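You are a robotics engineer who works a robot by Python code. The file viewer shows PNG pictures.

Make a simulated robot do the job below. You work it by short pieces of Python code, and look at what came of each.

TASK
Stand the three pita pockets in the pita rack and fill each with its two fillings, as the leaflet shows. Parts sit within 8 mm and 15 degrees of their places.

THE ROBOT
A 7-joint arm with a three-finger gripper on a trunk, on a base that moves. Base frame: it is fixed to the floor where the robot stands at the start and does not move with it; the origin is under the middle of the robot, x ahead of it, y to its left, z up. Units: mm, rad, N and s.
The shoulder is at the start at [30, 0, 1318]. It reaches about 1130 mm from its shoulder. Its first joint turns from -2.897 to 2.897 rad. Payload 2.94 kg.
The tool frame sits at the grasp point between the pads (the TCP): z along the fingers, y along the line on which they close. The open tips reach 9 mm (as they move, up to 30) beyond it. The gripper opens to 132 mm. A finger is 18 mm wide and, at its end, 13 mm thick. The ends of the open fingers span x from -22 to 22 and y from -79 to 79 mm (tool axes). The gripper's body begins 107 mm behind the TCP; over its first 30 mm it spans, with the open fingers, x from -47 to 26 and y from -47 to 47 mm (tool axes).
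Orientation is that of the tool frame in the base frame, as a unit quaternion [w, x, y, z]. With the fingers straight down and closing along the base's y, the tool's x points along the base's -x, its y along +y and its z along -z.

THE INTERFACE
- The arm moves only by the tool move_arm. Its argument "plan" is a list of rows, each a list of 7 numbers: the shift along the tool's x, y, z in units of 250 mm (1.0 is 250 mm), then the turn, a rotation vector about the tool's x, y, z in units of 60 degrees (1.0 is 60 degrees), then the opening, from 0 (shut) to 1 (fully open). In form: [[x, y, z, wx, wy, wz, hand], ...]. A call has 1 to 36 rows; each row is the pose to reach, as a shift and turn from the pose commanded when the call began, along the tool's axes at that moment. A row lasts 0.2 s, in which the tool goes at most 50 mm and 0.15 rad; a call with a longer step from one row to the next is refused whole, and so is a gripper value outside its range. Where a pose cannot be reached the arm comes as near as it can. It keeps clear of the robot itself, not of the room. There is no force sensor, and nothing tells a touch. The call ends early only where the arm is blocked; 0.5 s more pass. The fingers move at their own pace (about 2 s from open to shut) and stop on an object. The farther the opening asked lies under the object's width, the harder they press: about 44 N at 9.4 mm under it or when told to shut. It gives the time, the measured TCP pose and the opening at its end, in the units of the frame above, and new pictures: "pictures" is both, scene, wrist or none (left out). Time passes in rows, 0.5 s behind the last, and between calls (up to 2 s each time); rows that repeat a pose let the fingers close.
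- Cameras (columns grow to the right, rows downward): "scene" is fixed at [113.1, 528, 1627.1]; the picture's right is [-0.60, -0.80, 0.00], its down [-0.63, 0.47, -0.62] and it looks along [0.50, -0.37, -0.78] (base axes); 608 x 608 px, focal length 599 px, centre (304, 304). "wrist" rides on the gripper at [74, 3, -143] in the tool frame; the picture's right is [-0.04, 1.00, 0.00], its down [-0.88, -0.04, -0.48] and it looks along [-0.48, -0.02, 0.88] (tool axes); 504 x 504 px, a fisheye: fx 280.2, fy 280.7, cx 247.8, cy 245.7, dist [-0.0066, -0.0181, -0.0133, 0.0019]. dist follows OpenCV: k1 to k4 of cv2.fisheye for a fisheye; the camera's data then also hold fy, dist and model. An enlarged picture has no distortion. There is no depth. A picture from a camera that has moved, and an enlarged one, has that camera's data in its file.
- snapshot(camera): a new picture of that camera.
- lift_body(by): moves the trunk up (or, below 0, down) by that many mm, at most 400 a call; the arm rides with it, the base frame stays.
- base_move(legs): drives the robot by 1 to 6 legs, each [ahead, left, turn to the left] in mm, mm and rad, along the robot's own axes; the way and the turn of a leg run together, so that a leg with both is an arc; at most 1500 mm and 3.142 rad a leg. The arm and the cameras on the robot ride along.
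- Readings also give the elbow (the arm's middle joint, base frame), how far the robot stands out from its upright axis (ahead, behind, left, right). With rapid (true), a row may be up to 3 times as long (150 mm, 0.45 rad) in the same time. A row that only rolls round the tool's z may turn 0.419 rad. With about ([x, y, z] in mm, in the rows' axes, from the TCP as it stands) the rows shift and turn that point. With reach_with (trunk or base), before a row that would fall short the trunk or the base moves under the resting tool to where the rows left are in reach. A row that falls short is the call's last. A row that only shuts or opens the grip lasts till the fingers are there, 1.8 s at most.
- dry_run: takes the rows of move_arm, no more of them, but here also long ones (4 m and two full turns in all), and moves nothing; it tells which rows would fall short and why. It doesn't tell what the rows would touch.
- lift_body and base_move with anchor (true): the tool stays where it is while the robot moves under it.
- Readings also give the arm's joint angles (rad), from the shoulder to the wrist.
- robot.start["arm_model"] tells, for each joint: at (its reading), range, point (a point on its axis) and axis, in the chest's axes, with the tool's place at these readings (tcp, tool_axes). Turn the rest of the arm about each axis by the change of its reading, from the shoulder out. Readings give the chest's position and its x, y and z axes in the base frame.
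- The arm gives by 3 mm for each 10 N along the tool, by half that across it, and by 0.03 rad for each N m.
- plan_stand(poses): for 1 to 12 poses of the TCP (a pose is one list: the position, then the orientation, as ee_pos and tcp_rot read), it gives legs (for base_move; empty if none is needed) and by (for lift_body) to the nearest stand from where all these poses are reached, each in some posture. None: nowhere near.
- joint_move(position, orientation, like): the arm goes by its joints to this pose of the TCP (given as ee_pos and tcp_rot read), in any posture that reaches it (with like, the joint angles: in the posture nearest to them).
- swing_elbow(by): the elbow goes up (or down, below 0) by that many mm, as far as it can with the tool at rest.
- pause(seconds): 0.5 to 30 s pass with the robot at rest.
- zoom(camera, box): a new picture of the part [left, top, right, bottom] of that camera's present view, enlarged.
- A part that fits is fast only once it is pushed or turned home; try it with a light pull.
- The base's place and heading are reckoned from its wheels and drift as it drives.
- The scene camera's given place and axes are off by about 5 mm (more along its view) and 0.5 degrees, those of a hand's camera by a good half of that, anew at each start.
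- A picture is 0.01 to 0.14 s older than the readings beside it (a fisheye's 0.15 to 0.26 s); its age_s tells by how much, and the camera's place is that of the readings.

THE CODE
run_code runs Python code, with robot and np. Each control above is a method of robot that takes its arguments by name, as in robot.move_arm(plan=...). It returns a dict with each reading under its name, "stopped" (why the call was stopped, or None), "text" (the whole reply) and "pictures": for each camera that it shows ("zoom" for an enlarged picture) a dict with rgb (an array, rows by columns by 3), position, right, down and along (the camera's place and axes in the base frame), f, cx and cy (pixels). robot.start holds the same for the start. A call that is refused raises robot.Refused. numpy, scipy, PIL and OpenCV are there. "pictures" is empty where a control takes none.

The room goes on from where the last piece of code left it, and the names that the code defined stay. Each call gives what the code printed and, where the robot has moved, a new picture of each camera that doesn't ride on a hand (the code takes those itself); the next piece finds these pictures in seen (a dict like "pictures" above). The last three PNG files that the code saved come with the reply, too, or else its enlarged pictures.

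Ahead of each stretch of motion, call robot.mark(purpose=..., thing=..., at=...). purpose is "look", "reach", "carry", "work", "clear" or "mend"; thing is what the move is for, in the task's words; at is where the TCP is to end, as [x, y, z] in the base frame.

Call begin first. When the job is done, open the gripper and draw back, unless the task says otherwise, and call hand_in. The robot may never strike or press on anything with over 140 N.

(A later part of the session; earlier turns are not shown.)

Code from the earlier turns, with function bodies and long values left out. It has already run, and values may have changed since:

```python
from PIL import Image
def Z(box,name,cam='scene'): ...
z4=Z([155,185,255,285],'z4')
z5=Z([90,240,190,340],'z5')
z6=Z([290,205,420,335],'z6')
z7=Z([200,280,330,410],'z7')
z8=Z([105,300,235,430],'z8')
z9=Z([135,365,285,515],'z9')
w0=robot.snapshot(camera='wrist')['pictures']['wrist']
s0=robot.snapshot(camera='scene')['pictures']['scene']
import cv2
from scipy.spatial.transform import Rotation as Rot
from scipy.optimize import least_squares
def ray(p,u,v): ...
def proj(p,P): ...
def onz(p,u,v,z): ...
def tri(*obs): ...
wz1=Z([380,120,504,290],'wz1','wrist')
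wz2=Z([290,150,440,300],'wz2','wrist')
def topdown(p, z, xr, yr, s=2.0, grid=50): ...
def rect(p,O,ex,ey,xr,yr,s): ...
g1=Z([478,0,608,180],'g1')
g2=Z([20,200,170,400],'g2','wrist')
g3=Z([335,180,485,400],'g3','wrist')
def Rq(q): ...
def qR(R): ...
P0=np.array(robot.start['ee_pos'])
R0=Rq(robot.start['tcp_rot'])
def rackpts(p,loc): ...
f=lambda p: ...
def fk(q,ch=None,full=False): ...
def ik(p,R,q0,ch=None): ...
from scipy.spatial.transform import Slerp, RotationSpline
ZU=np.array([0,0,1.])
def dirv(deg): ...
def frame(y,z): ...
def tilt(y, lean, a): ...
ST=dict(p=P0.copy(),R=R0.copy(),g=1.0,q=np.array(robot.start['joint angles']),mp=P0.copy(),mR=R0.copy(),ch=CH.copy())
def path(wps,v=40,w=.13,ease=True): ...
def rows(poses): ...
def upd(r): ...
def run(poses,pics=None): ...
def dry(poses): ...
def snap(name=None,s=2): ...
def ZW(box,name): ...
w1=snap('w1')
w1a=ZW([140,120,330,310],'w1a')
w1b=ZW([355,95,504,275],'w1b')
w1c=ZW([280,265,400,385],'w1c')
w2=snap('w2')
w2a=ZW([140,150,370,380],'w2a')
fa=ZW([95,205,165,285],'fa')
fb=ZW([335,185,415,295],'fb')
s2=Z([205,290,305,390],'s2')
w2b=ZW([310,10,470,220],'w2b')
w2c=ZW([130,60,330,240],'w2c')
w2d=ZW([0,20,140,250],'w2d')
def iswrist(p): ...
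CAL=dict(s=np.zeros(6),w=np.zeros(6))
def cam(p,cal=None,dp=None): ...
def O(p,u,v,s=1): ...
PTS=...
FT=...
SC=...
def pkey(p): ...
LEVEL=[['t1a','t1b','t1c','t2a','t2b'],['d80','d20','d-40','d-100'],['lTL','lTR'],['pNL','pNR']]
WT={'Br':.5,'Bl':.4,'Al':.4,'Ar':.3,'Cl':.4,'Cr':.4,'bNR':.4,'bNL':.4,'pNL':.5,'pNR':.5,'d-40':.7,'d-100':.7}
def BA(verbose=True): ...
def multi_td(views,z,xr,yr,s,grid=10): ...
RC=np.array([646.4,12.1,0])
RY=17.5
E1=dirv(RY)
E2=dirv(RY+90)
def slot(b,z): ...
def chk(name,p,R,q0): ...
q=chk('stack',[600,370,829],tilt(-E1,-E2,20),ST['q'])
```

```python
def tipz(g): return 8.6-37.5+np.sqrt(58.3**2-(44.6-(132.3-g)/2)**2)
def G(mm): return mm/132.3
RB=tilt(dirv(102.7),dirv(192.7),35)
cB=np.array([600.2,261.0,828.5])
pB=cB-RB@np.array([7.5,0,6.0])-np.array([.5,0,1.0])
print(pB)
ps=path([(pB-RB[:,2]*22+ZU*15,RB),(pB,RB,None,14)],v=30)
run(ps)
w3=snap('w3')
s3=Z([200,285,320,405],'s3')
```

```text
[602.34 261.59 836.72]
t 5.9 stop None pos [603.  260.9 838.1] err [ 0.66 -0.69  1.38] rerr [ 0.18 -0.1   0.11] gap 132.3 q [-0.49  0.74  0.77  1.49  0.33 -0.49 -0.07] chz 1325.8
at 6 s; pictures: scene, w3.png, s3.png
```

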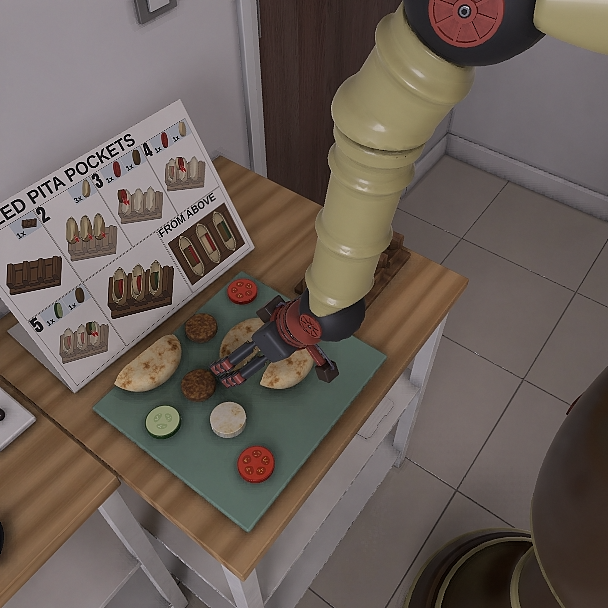

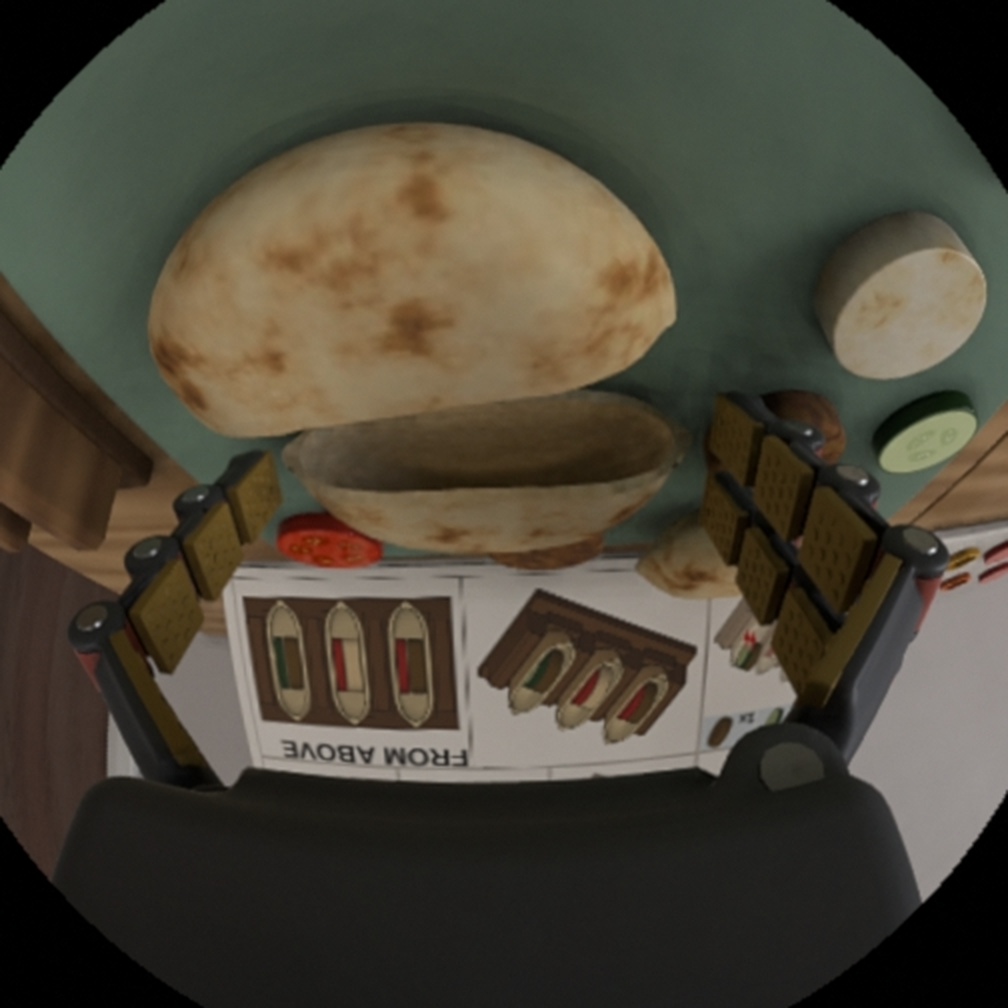

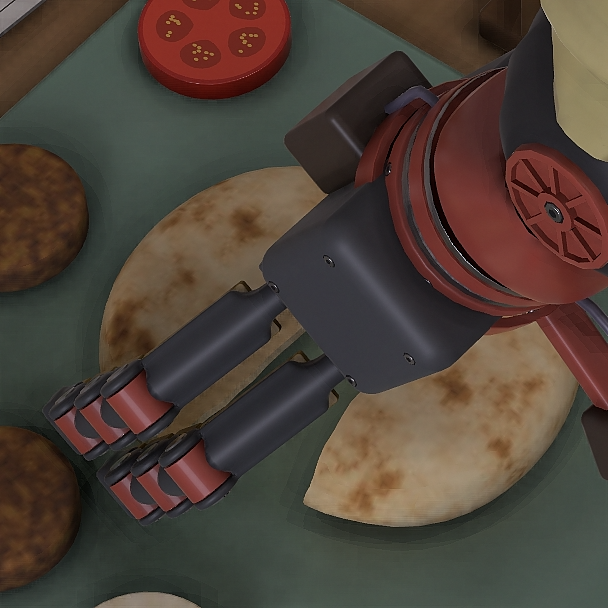

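```python
def intool(p,u,v,axis,val):
    o,d=ray(cam(p),u,v);o=p['tR'].T@(o-p['tp']);d=p['tR'].T@d;return o+d*(val-o[axis])/d[axis]
for u,v in[(283,457),(690,437)]:
    P=onz(cam(w3),u/2,v/2,828.5);print(P,ST['mR'].T@(P-ST['mp']))
def grip(mm,pics=None): return run([(ST['p'],ST['R'],G(mm))],pics)
grip(117)
w4=snap('w4')
```

```text
[613.73 201.46 828.5 ] [  7.65 -60.37   6.15]
[585.32 320.01 828.5 ] [ 9.01 61.53  5.61]
t 7.1 stop None pos [603.  260.5 838. ] err [ 0.66 -1.09  1.28] rerr [0.17 0.01 0.11] gap 123.5 q [-0.49  0.74  0.77  1.49  0.33 -0.48 -0.07] chz 1325.9
at 7 s; pictures: scene, w4.png
```

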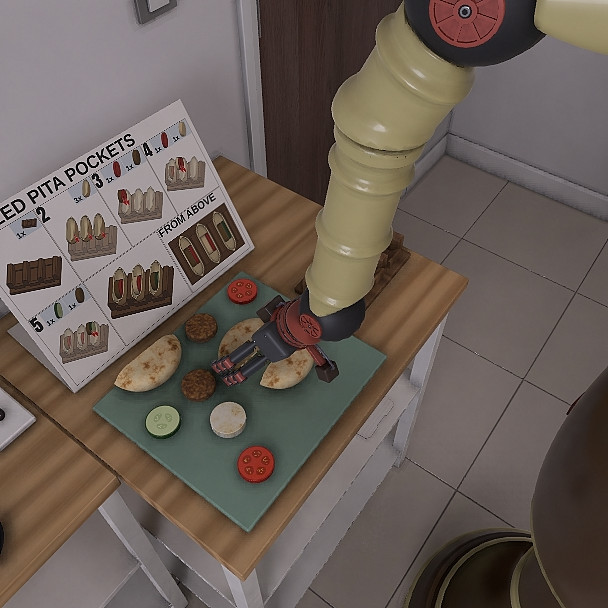

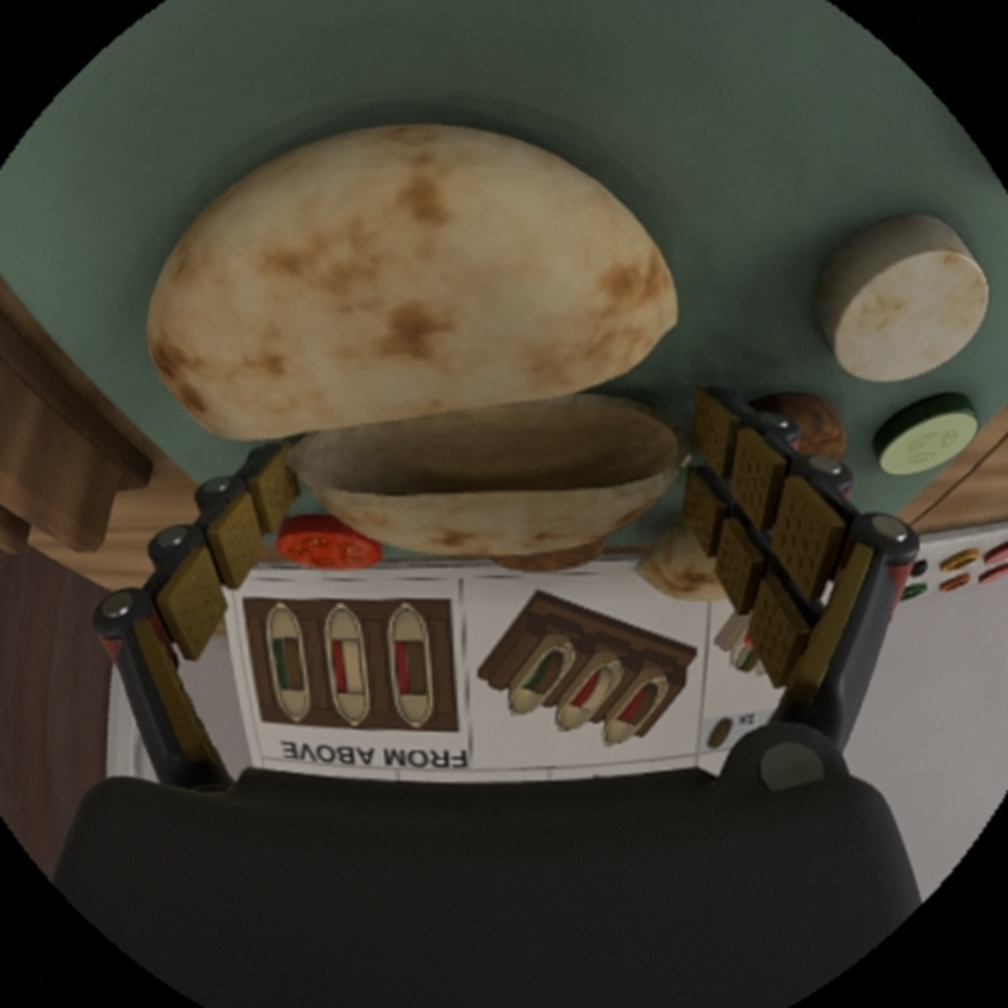

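```python
robot.mark(purpose='carry',thing='pita pocket',at=list(map(float,slot(60,868))))
run(path([(ST['p']+np.array([3,0,60]),ST['R'])],v=28))
w5=snap('w5')
```

```text
t 8.3 stop None pos [603.2 262.5 899.7] err [-2.14  0.91  2.98] rerr [0.05 0.11 0.08] gap 123.5 q [-0.49  0.61  0.75  1.59  0.37 -0.43 -0.12] chz 1325.8
at 8 s; pictures: scene, w5.png
```

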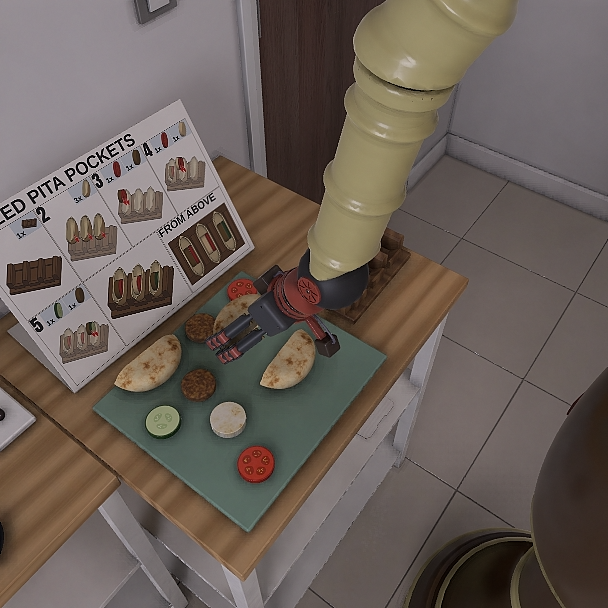

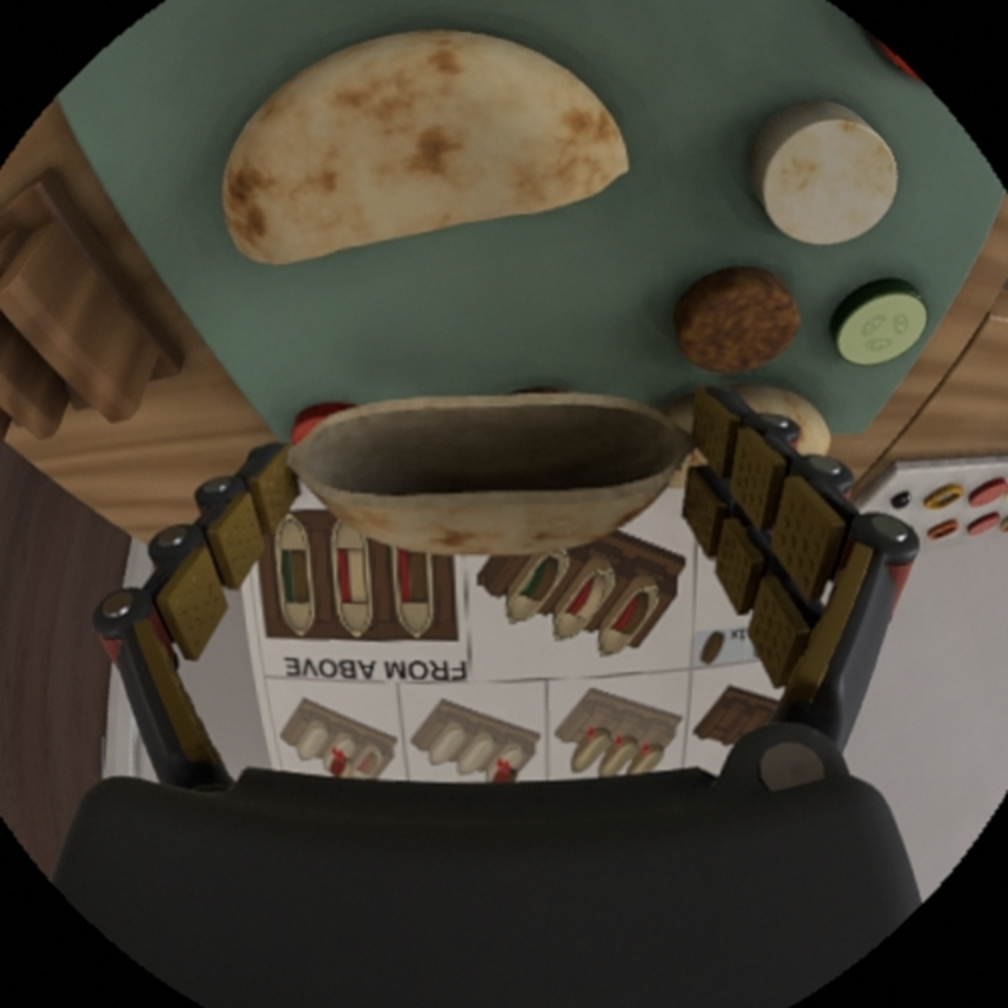

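```python
hold=np.array([8.0,0,6.5])
RP=tilt(E1,-E2,55)
tgt=slot(60,915)-RP@hold
Rm=Slerp([0,1],Rot.from_matrix([ST['R'],RP]))(.6).as_matrix()
ps=path([((ST['p']*.4+tgt*.6)*[1,1,0]+ZU*945,Rm),(tgt,RP)])
dry(ps)
run(ps)
w6=snap('w6')
s6=Z([270,200,420,350],'s6')
```

```text
17 every row is in reach
t 13.5 stop None pos [630.6  60.1 913.2] err [-0.74  0.23  1.02] rerr [ 0.18 -0.22  0.07] gap 123.5 q [0.22 0.89 0.73 0.88 0.81 1.35 0.55] chz 1287.1
at 13 s; pictures: scene, w6.png, s6.png
```

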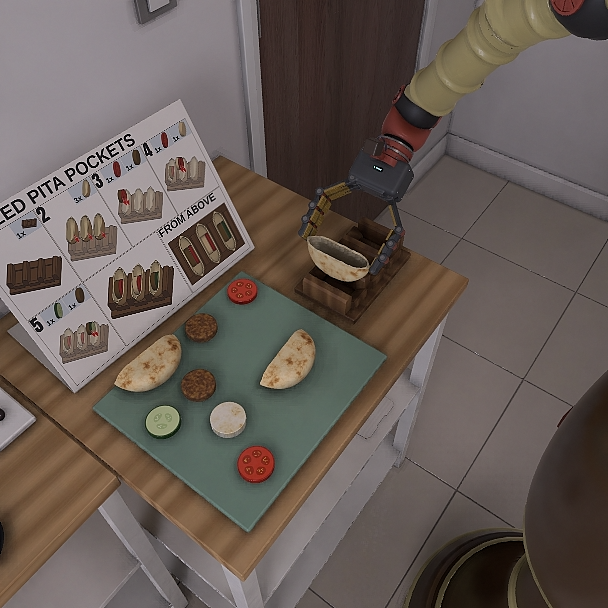

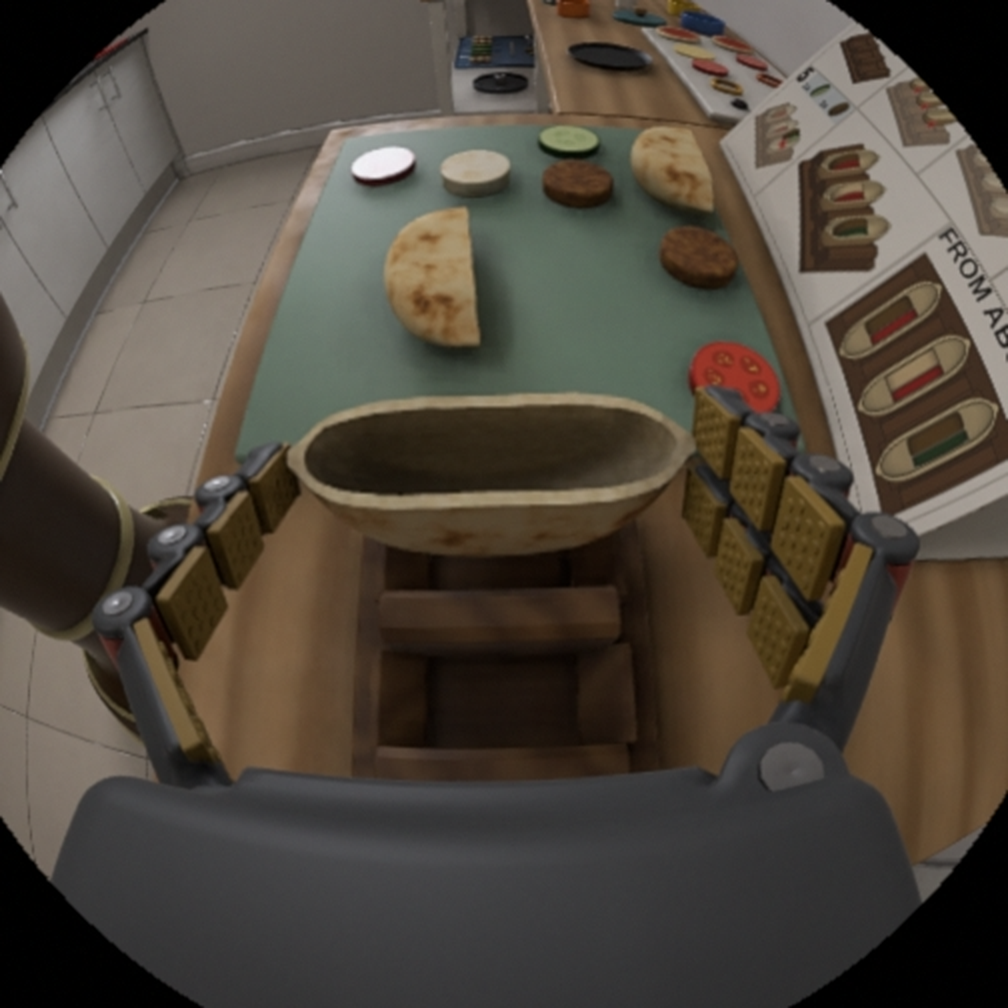

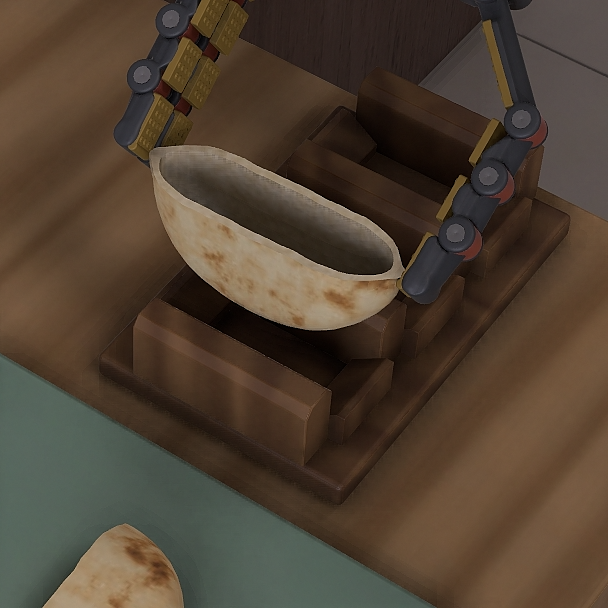

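```python
def torack(P): P=np.array(P)-RC; return np.array([P@E1,P@E2,P[2]])
def T(*obs): return tri(*[(cam(p),u,v) for p,u,v in obs])
for a,b in [((405,277),(288,457)),((149,152),(694,439))]:
    X,e_=T(O(s6,*a),O(w6,*b,2));print(torack(X),e_,ST['mR'].T@(X-ST['mp']))
w6a=ZW([165,230,345,410],'w6a')
w6b=ZW([170,40,400,230],'w6b')
w6c=ZW([385,90,504,280],'w6c')
def draw_rack(p,name,s=2,extra=[]):
    im=np.ascontiguousarray(cv2.resize(p['rgb'],None,fx=s,fy=s,interpolation=cv2.INTER_CUBIC));c=cam(p)
    for b in(-90,-30,30,90):
        for hw,z in[(6,849.6),(10,845.6)]:
            pts=np.array([RC+E1*a+E2*(b+bb)+ZU*z for a,bb in[(-45,-hw),(45,-hw),(45,hw),(-45,hw)]])
            cv2.polylines(im,[np.round(proj(c,pts)*s*16-8).astype(np.int32)],True,(0,255,0),1,cv2.LINE_AA,4)
    for pts in extra: cv2.polylines(im,[np.round(proj(c,pts)*s*16-8).astype(np.int32)],True,(0,255,255),1,cv2.LINE_AA,4)
    Image.fromarray(im).save(name+'.png')
draw_rack(w6a,'w6a')
```

```text
[-64.    63.79 914.63] [0.5, 0.5] [  9.04 -63.34   9.95]
[ 59.53  65.42 914.62] [0.0, 0.0] [ 9.41 60.19 11.5 ]
at 13 s; pictures: w6b.png, w6c.png, w6a.png
```

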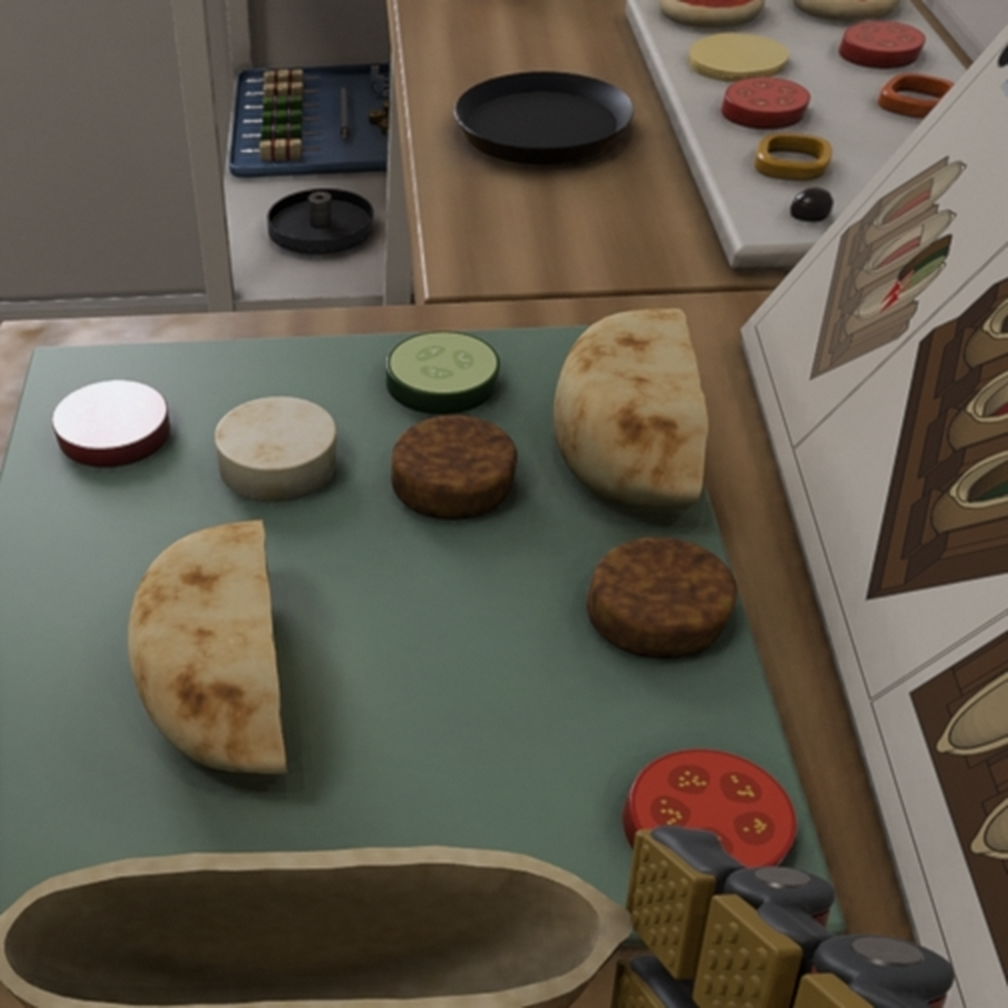

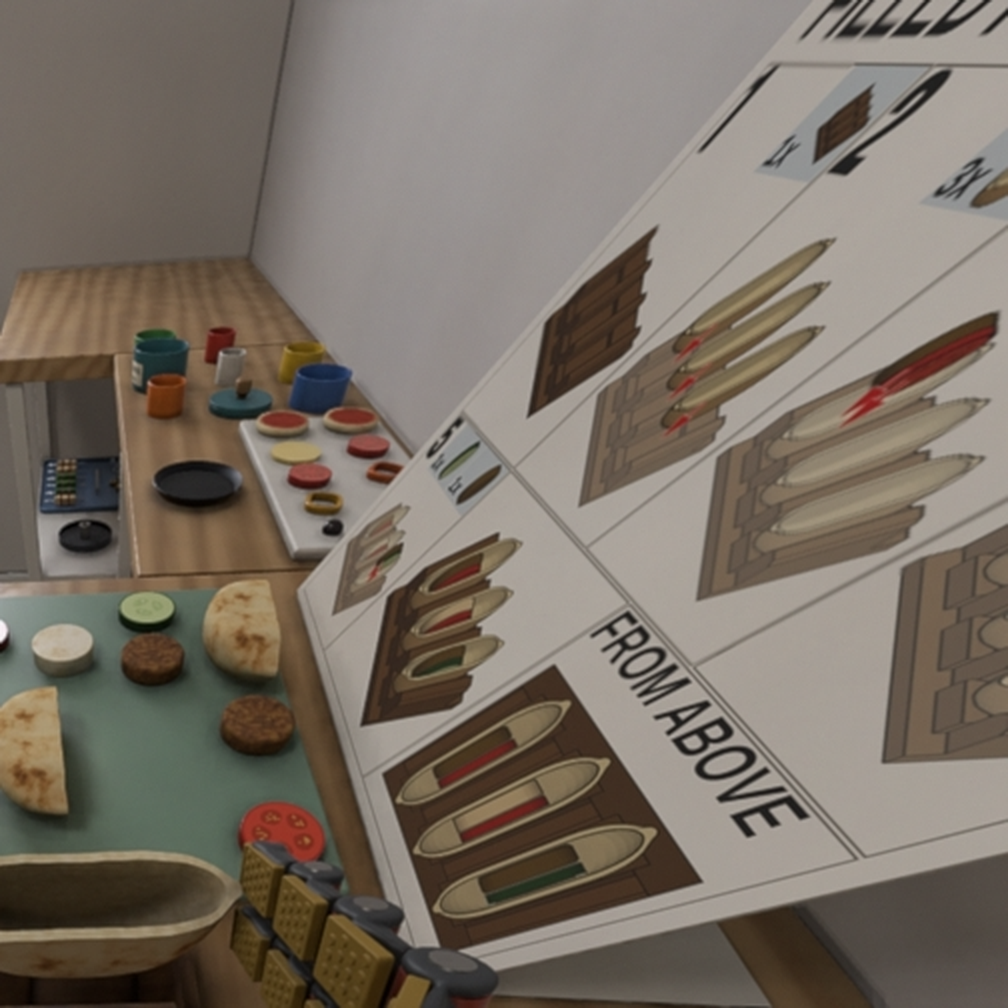

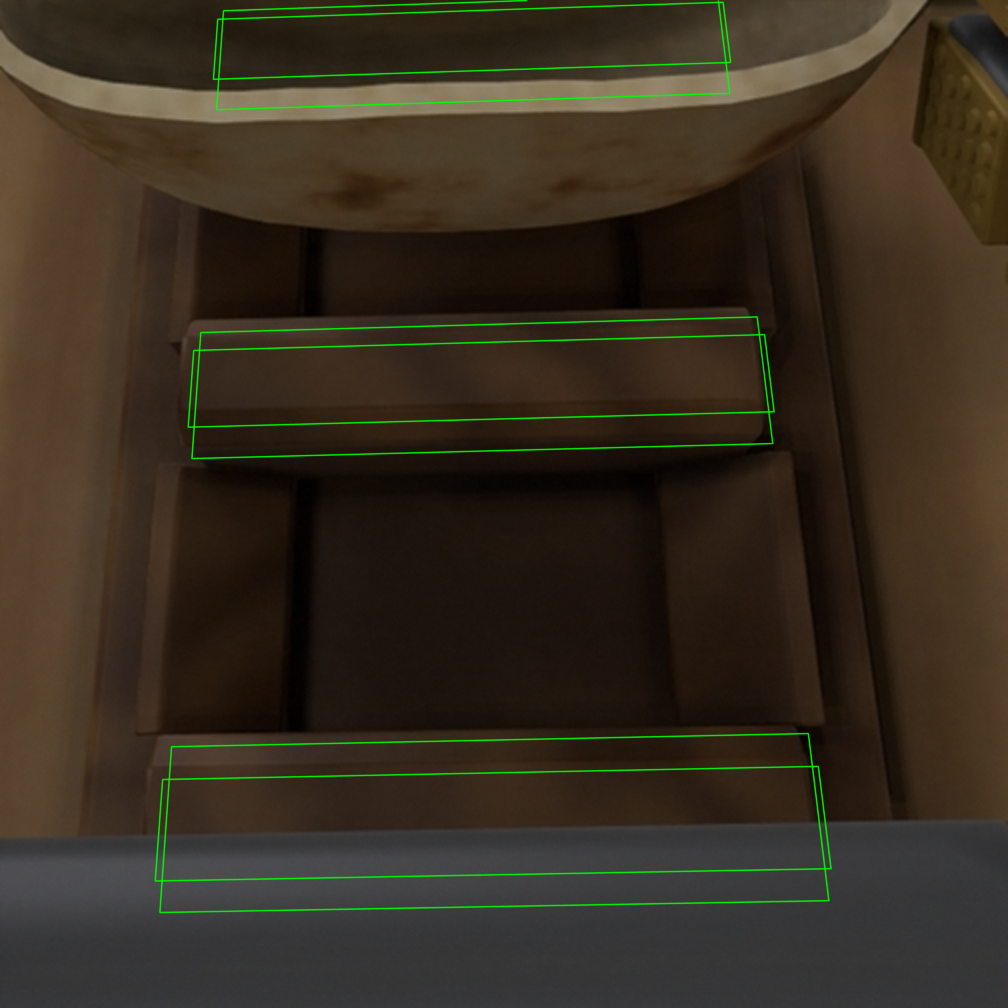

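```python
PTS['lTL'].append(O(w6c,554,665,2));PTS['lTR'].append(O(w6c,701,882,2))
PTS['lBL']=[O(w2a,396,518,2),O(w6c,383,773,2),O(w6b,911,692,2)]
PTS['l3b'].append(O(w6b,868,599,2))
PTS['d40']=[O(z6,348,358),O(w1a,628,421,2),O(w6a,191,321,2)]
PTS['d40f']=[O(w1a,691,686,2),O(w6a,746,307,2)]
PTS['d-20']=[O(z6,432,262),O(w6a,158,737,2),O(w1a,391,467,2)]
WT['d40']=WT['d40f']=WT['d-20']=.4
PTS['t2a'].append(O(w6b,671,811,2));PTS['t2b'].append(O(w6b,689,779,2))
PTS['Ar'].append(O(w6b,285,771,2));PTS['Al'].append(O(w6b,262,521,2));PTS['Cr'].append(O(w6b,700,497,2));PTS['Cl'].append(O(w6b,682,311,2))
PTS['Ptn']=[O(s6,405,277),O(w6,288,457,2)];PTS['Ptf']=[O(s6,149,152),O(w6,694,439,2)];WT['Ptn']=WT['Ptf']=.4
XP,DPS=BA()
for n in['d80','d20','d-40','d-100','d40','d40f','d-20','Ptn','Ptf']:print(n,torack(XP[n]))
```

```text
scene [-4.45  1.34  7.69] [-0.   -0.17 -0.12] wrist [-0.68  2.27  3.67] [ 0.42 -0.21  0.09] fp [  66.34    7.97  -16.16   16.99   46.54 -160.22 -120.33   68.23    8.94   13.  ]
[ 495.3 -208.5 1092. ] [-0.17  0.17 -0.2 ] [ 0.04  0.05 -0.02]
[ 534.1   16.3 1002.4] [1.25 0.42 0.33] [-0.12 -0.02  0.17]
[563.3 253.9 916.1] [-0.32 -0.05  0.37] [ 0.21 -0.07 -0.12]
[630.6  60.1 913.2] [-0.05 -0.77 -0.78] [-0.05  0.04  0.02]
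lTL:0.6 lTL:0.2 lTL:0.4 lTL:0.4 lTR:0.1 lTR:0.7 lTR:1.1 lTR:0.7 lBR:0.2 lBR:0.3 lBR:0.4 lBR:0.3 l3a:0.2 l3a:0.1 l3b:0.6 l3b:0.4 l3b:0.3 lfr:0.4 lfr:0.2 lfr:0.4 lfr:0.5 Br:0.2 Br:1.0 Br:0.7 Bl:2.0 Bl:1.5 Bl:1.2 Bl:1.2 Al:1.1 Al:0.9 Al:0.7 Ar:0.4 Ar:1.4 Ar:0.8 Ar:1.1 Cl:1.6 Cl:1.4 Cl:6.0 Cr:0.5 Cr:0.2 Cr:0.7 Cr:0.6 d80:0.5 d80:0.6 d80:1.7 d20:0.6 d20:0.4 d20:0.1 d-40:0.4 d-40:1.0 d-40:1.6 d-100:0.2 d-100:1.2 d-100:2.0 pNL:1.3 pNL:0.7 pNL:0.8 pNR:0.8 pNR:0.6 pNR:2.3 pNR:1.9 bNR:1.1 bNR:1.9 bNR:0.9 bNR:0.4 bNL:0.5 bNL:0.4 t1a:0.1 t1a:0.2 t1a:0.3 t1b:0.1 t1b:0.4 t1b:0.8 t1c:1.1 t1c:1.1 t1c:1.4 t2a:0.6 t2a:0.7 t2a:0.6 t2b:1.9 t2b:0.6 t2b:0.8 lBL:0.3 lBL:0.5 lBL:0.4 d40:0.9 d40:0.4 d40:0.1 d40f:0.9 d40f:1.0 d-20:1.1 d-20:0.6 d-20:0.9 Ptn:0.1 Ptn:0.1 Ptf:0.5 Ptf:0.3 F:0.7 F:1.0 F:1.1 F:0.7 F:0.5 F:0.3 F:0.5 F:0.9 F:0.7 F:1.5 F:0.4 F:0.3 F:0.7 F:1.1 F:0.6 F:0.3 S:0.0 S:0.3 S:0.2 S:0.2 S:0.2 S:0.1 S:0.4 S:0.1
lTL [827.91 281.72 899.69]; lTR [858.35 148.87 899.64]; lBR [815.1  139.02 822.44]; l3a [770.83 423.75 858.24]; l3b [771.42 321.78 819.81]; lfr [811.18 131.16 811.52]; Br [614.17 200.76 828.85]; Bl [587.14 321.16 831.42]; Al [538.87 292.54 832.97]; Ar [584.56 178.1  830.09]; Cl [675.73 474.47 834.66]; Cr [703.34 353.5  829.82]; d80 [579.18  75.27 846.56]; d20 [597.39  18.06 846.68]; d-40 [615.12 -39.28 846.68]; d-100 [632.36 -95.73 846.69]; pNL [556.02  87.93 810.39]; pNR [ 615.71 -102.55  810.38]; bNR [470.8   88.19 807.23]; bNL [370.07 427.9  811.19]; t1a [450.17 359.84 820.58]; t1b [425.16 369.55 820.56]; t1c [451.09 376.26 820.6 ]; t2a [710.65 200.32 820.58]; t2b [715.38 215.98 820.58]; lBL [784.95 272.39 822.7 ]; d40 [590.06  36.14 847.44]; d40f [675.46  63.62 842.39]; d-20 [607.63 -20.83 846.83]; Ptn [566.68  52.69 914.31]; Ptf [683.88  91.42 913.89]
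d80 [-45.11  80.47 846.56]
d20 [-44.95  20.42 846.68]
d-40 [-45.28 -39.59 846.68]
d-100 [-45.82 -98.61 846.69]
d40 [-46.51  39.87 847.44]
d40f [ 43.21  40.4  842.39]
d-20 [-46.88 -19.75 846.83]
Ptn [-63.82  62.68 914.31]
Ptf [ 59.6   64.38 913.89]
at 13 s; pictures: none, as the robot has not moved
```

```python
RC=RC+E1*-0.6+E2*0.4
Rz=lambda d:Rot.from_euler('z',d,degrees=True).as_matrix()
R1=Rz(-0.7)@ST['R']; p1=ST['p']+E1*1.4-E2*3.0
run(path([(p1-ZU*18,R1),(p1-ZU*45,R1,None,12)],v=18))
w7=snap('w7')
s7=Z([280,220,400,340],'s7')
```

```text
t 14.8 stop None pos [633.1  59.4 868.4] err [-0.48  1.97  1.22] rerr [ 0.05 -0.12  0.01] gap 123.5 q [0.23 0.99 0.71 0.82 0.82 1.33 0.54] chz 1287.0
at 15 s; pictures: scene, w7.png, s7.png
```

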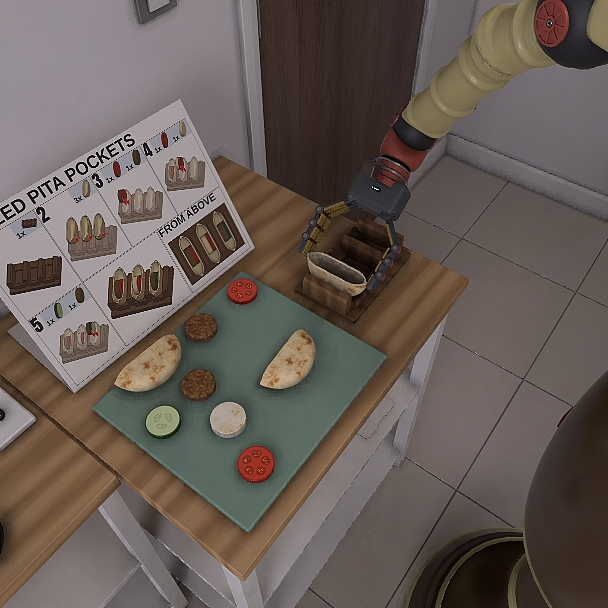

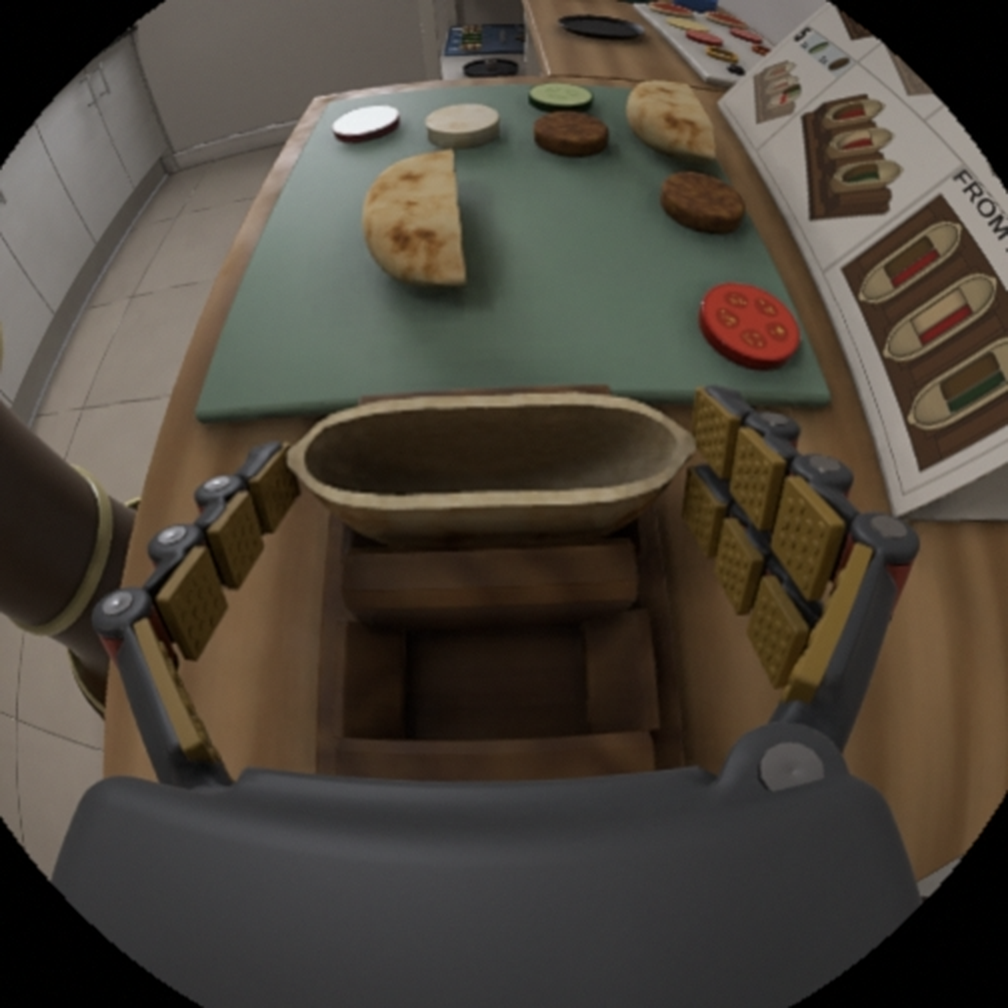

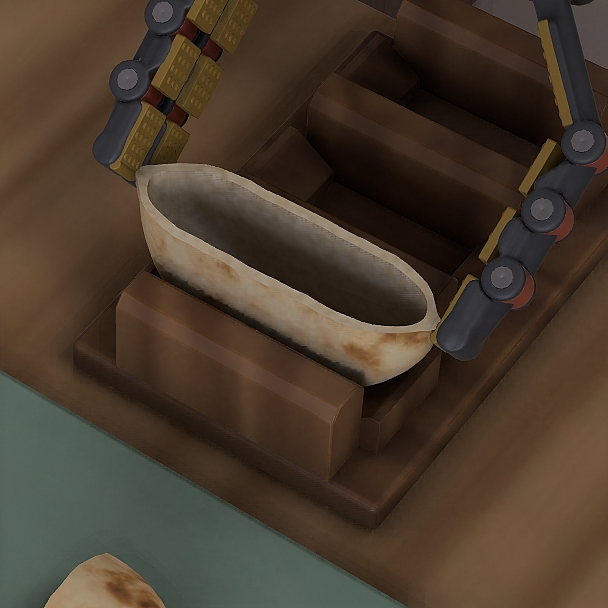

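```python
robot.mark(purpose='clear',thing='pita pocket',at=list(map(float,ST['p']+ZU*60)))
p0=ST['p'].copy();R0_=ST['R'].copy()
run([(p0,R0_,1.0)])
w8=snap(); s8=Z([280,220,400,340],'s8')
RA=tilt(dirv(111.5),dirv(21.5),40)
cA=np.array([562.0,235.3,829.3])
def pitagrasp(c,R,a,x=7.5,clear=3.0):
    a=np.radians(a); zt=810.8+clear+tipz(121)*np.cos(a)+22*np.sin(a)
    s=1 if R[2,0]<0 else -1   # which tool-x side is low
    z=(zt-c[2]-x*np.sin(a))/np.cos(a); h=np.array([s*x,0,z]); return c-R@h,h
pA,hA=pitagrasp(cA,RA,40,x=8);print(pA,hA)
robot.mark(purpose='reach',thing='pita pocket',at=list(map(float,pA)))
hov=pA-RA[:,2]*30+ZU*35
sl=Slerp([0,1],Rot.from_matrix([R0_,RA]))
ps=path([(p0+ZU*45-E2*8,R0_,1,25),(np.array([605,160,945]),sl(.55).as_matrix()),(hov,RA)])
dry(ps);run(ps)
w9=snap('w9')
s9=Z([230,220,420,410],'s9')
```

```text
t 15.5 stop None pos [633.   58.9 868.9] err [-0.58  1.47  1.72] rerr [ 0.09 -0.15 -0.11] gap 132.1 q [0.23 0.99 0.71 0.82 0.82 1.33 0.54] chz 1287.1
[559.88 234.47 839.03] [-8.    0.    5.99]
16 every row is in reach
t 19.9 stop None pos [575.6 242.5 900.7] err [-2.22  0.97  3.69] rerr [ 0.2  -0.22  0.15] gap 132.1 q [-0.41  1.08  0.53  0.67  0.02  1.56  0.02] chz 1288.7
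at 20 s; pictures: scene, s8.png, w9.png, s9.png
```

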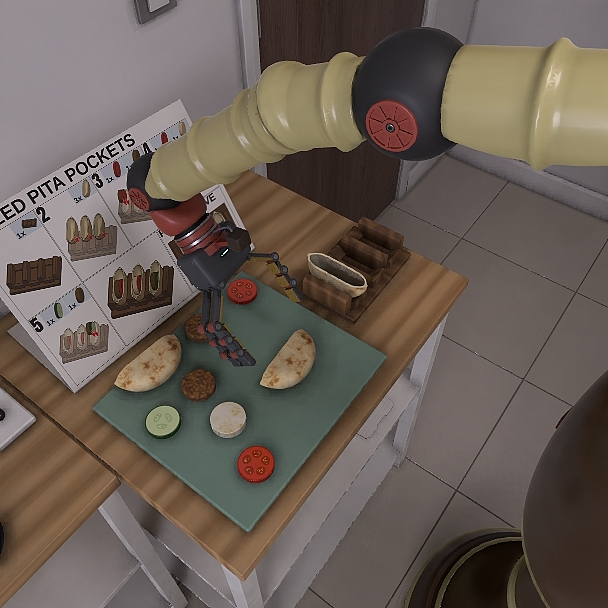

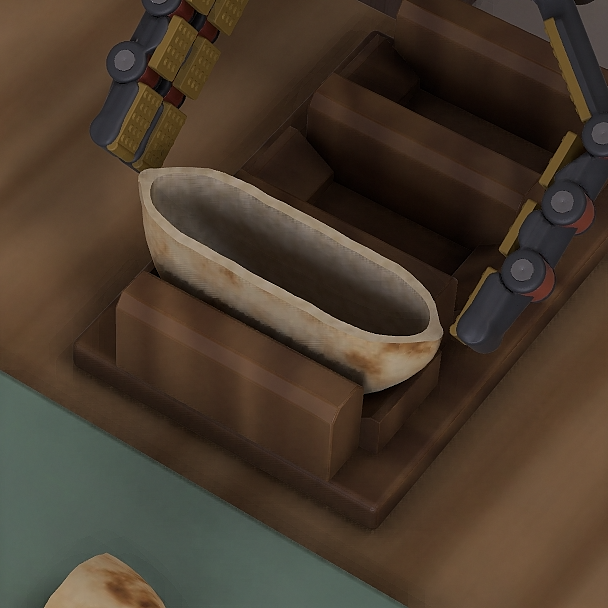

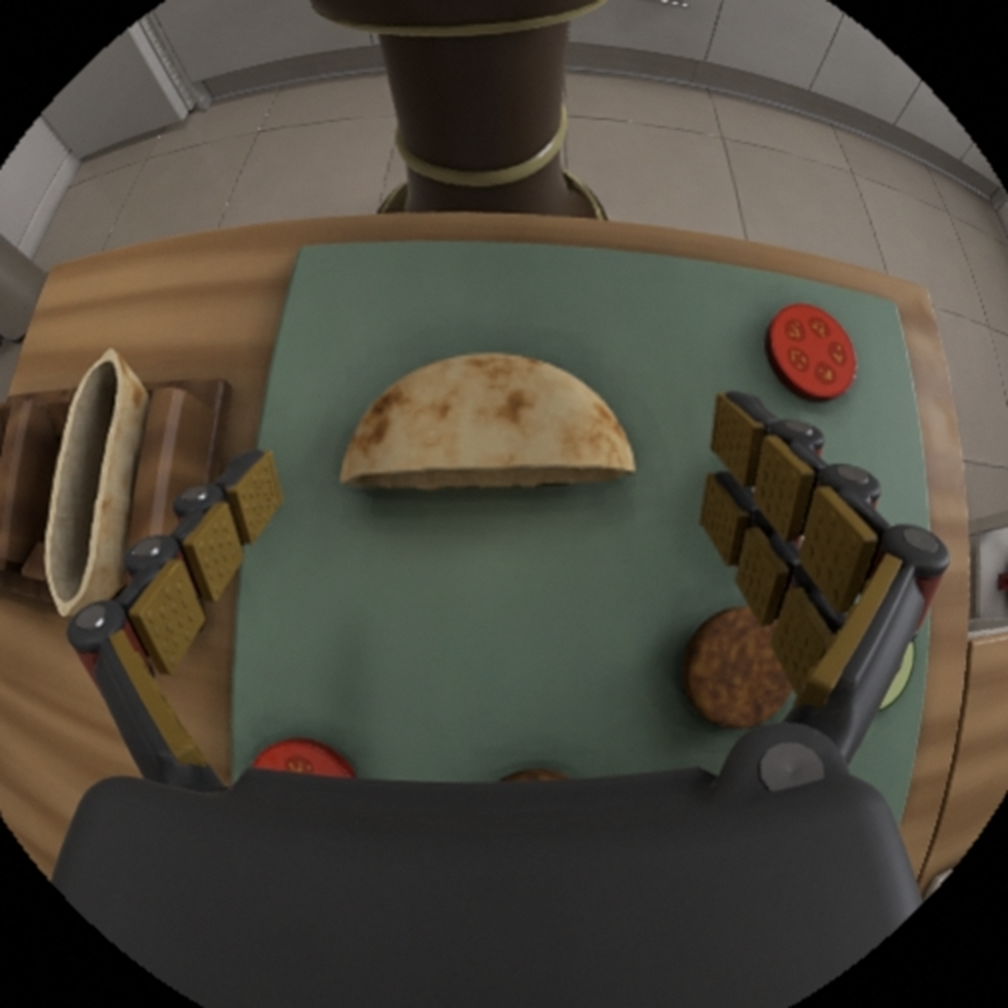

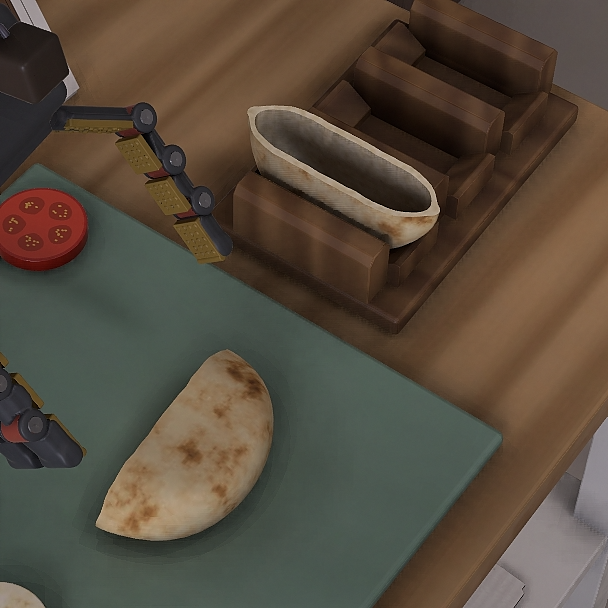

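```python
a=onz(cam(w9),341/2,481/2,829.3);b=onz(cam(w9),635/2,470/2,829.3);print(a,b,(a+b)/2,np.linalg.norm(a-b),np.degrees(np.arctan2(*(b-a)[1::-1])))
for a_,b_ in [((441,335),(111,349)),((139,174),(64,615))]:
    X,e_=T(O(s8,*a_),O(w9,*b_,2));print(torack(X),e_)
print(T(O(z7,474,230),O(w9,341,481,2)),T(O(z7,280,487),O(w9,635,470,2)))
```

```text
[581.83 175.02 829.3 ] [536.23 290.31 829.3 ] [559.03 232.67 829.3 ] 123.98663107315635 111.57922983723418
[-62.3   62.48 869.63] [0.1, 0.1]
[ 57.65  66.4  877.53] [0.4, 0.4]
(array([582.56, 178.67, 835.32]), [1.3, 1.3]) (array([537.77, 291.68, 831.55]), [1.9, 1.9])
at 20 s; pictures: none, as the robot has not moved
```

```python
for p in (w0,w1,w2,w3,w5,w6,w7,w9): print(p['tR'].T@(p['position']-p['tp']), p['tR'].T@p['along']*100)
w9a=ZW([340,120,480,260],'w9a')
w9b=ZW([10,110,190,320],'w9b')
s9b=Z([190,245,320,375],'s9b');s9b['tp']=ST['mp'].copy();s9b['tR']=ST['mR'].copy()
def pins(g,side_x):
    dy=44.6-(132.3-g)/2;dz=np.sqrt(58.3**2-dy**2);out=[]
    for sx,sy in[(side_x*23.5,1),(side_x*10.5,-1)]:
        for k in range(3): out.append([sx,sy*(35.9+dy),-109.65+dz+25.9*k])
    return np.array(out)
im=np.ascontiguousarray(cv2.resize(s9b['rgb'],None,fx=2,fy=2,interpolation=cv2.INTER_CUBIC))
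for uv in proj(cam(s9b),ST['mp']+pins(132.3,1)@ST['mR'].T): cv2.circle(im,tuple(np.round(uv*2).astype(int)),3,(0,255,0),-1)
Image.fromarray(im).save('s9b.png')
```

```text
[  74.99    3.7  -142.85] [-47.67  -1.89  87.88]
[  73.48    5.13 -142.82] [-47.48  -2.15  87.98]
[  72.84    3.6  -142.73] [-47.29  -2.1   88.09]
[  73.21    6.61 -144.69] [-47.37  -2.38  88.03]
[  72.56    4.8  -142.33] [-47.71  -2.05  87.86]
[  75.87    2.31 -141.53] [-47.63  -2.05  87.9 ]
[  73.74    2.76 -142.64] [-47.69  -2.01  87.88]
[  73.27    4.33 -142.2 ] [-47.28  -2.    88.09]
at 20 s; pictures: w9a.png, w9b.png, s9b.png
```

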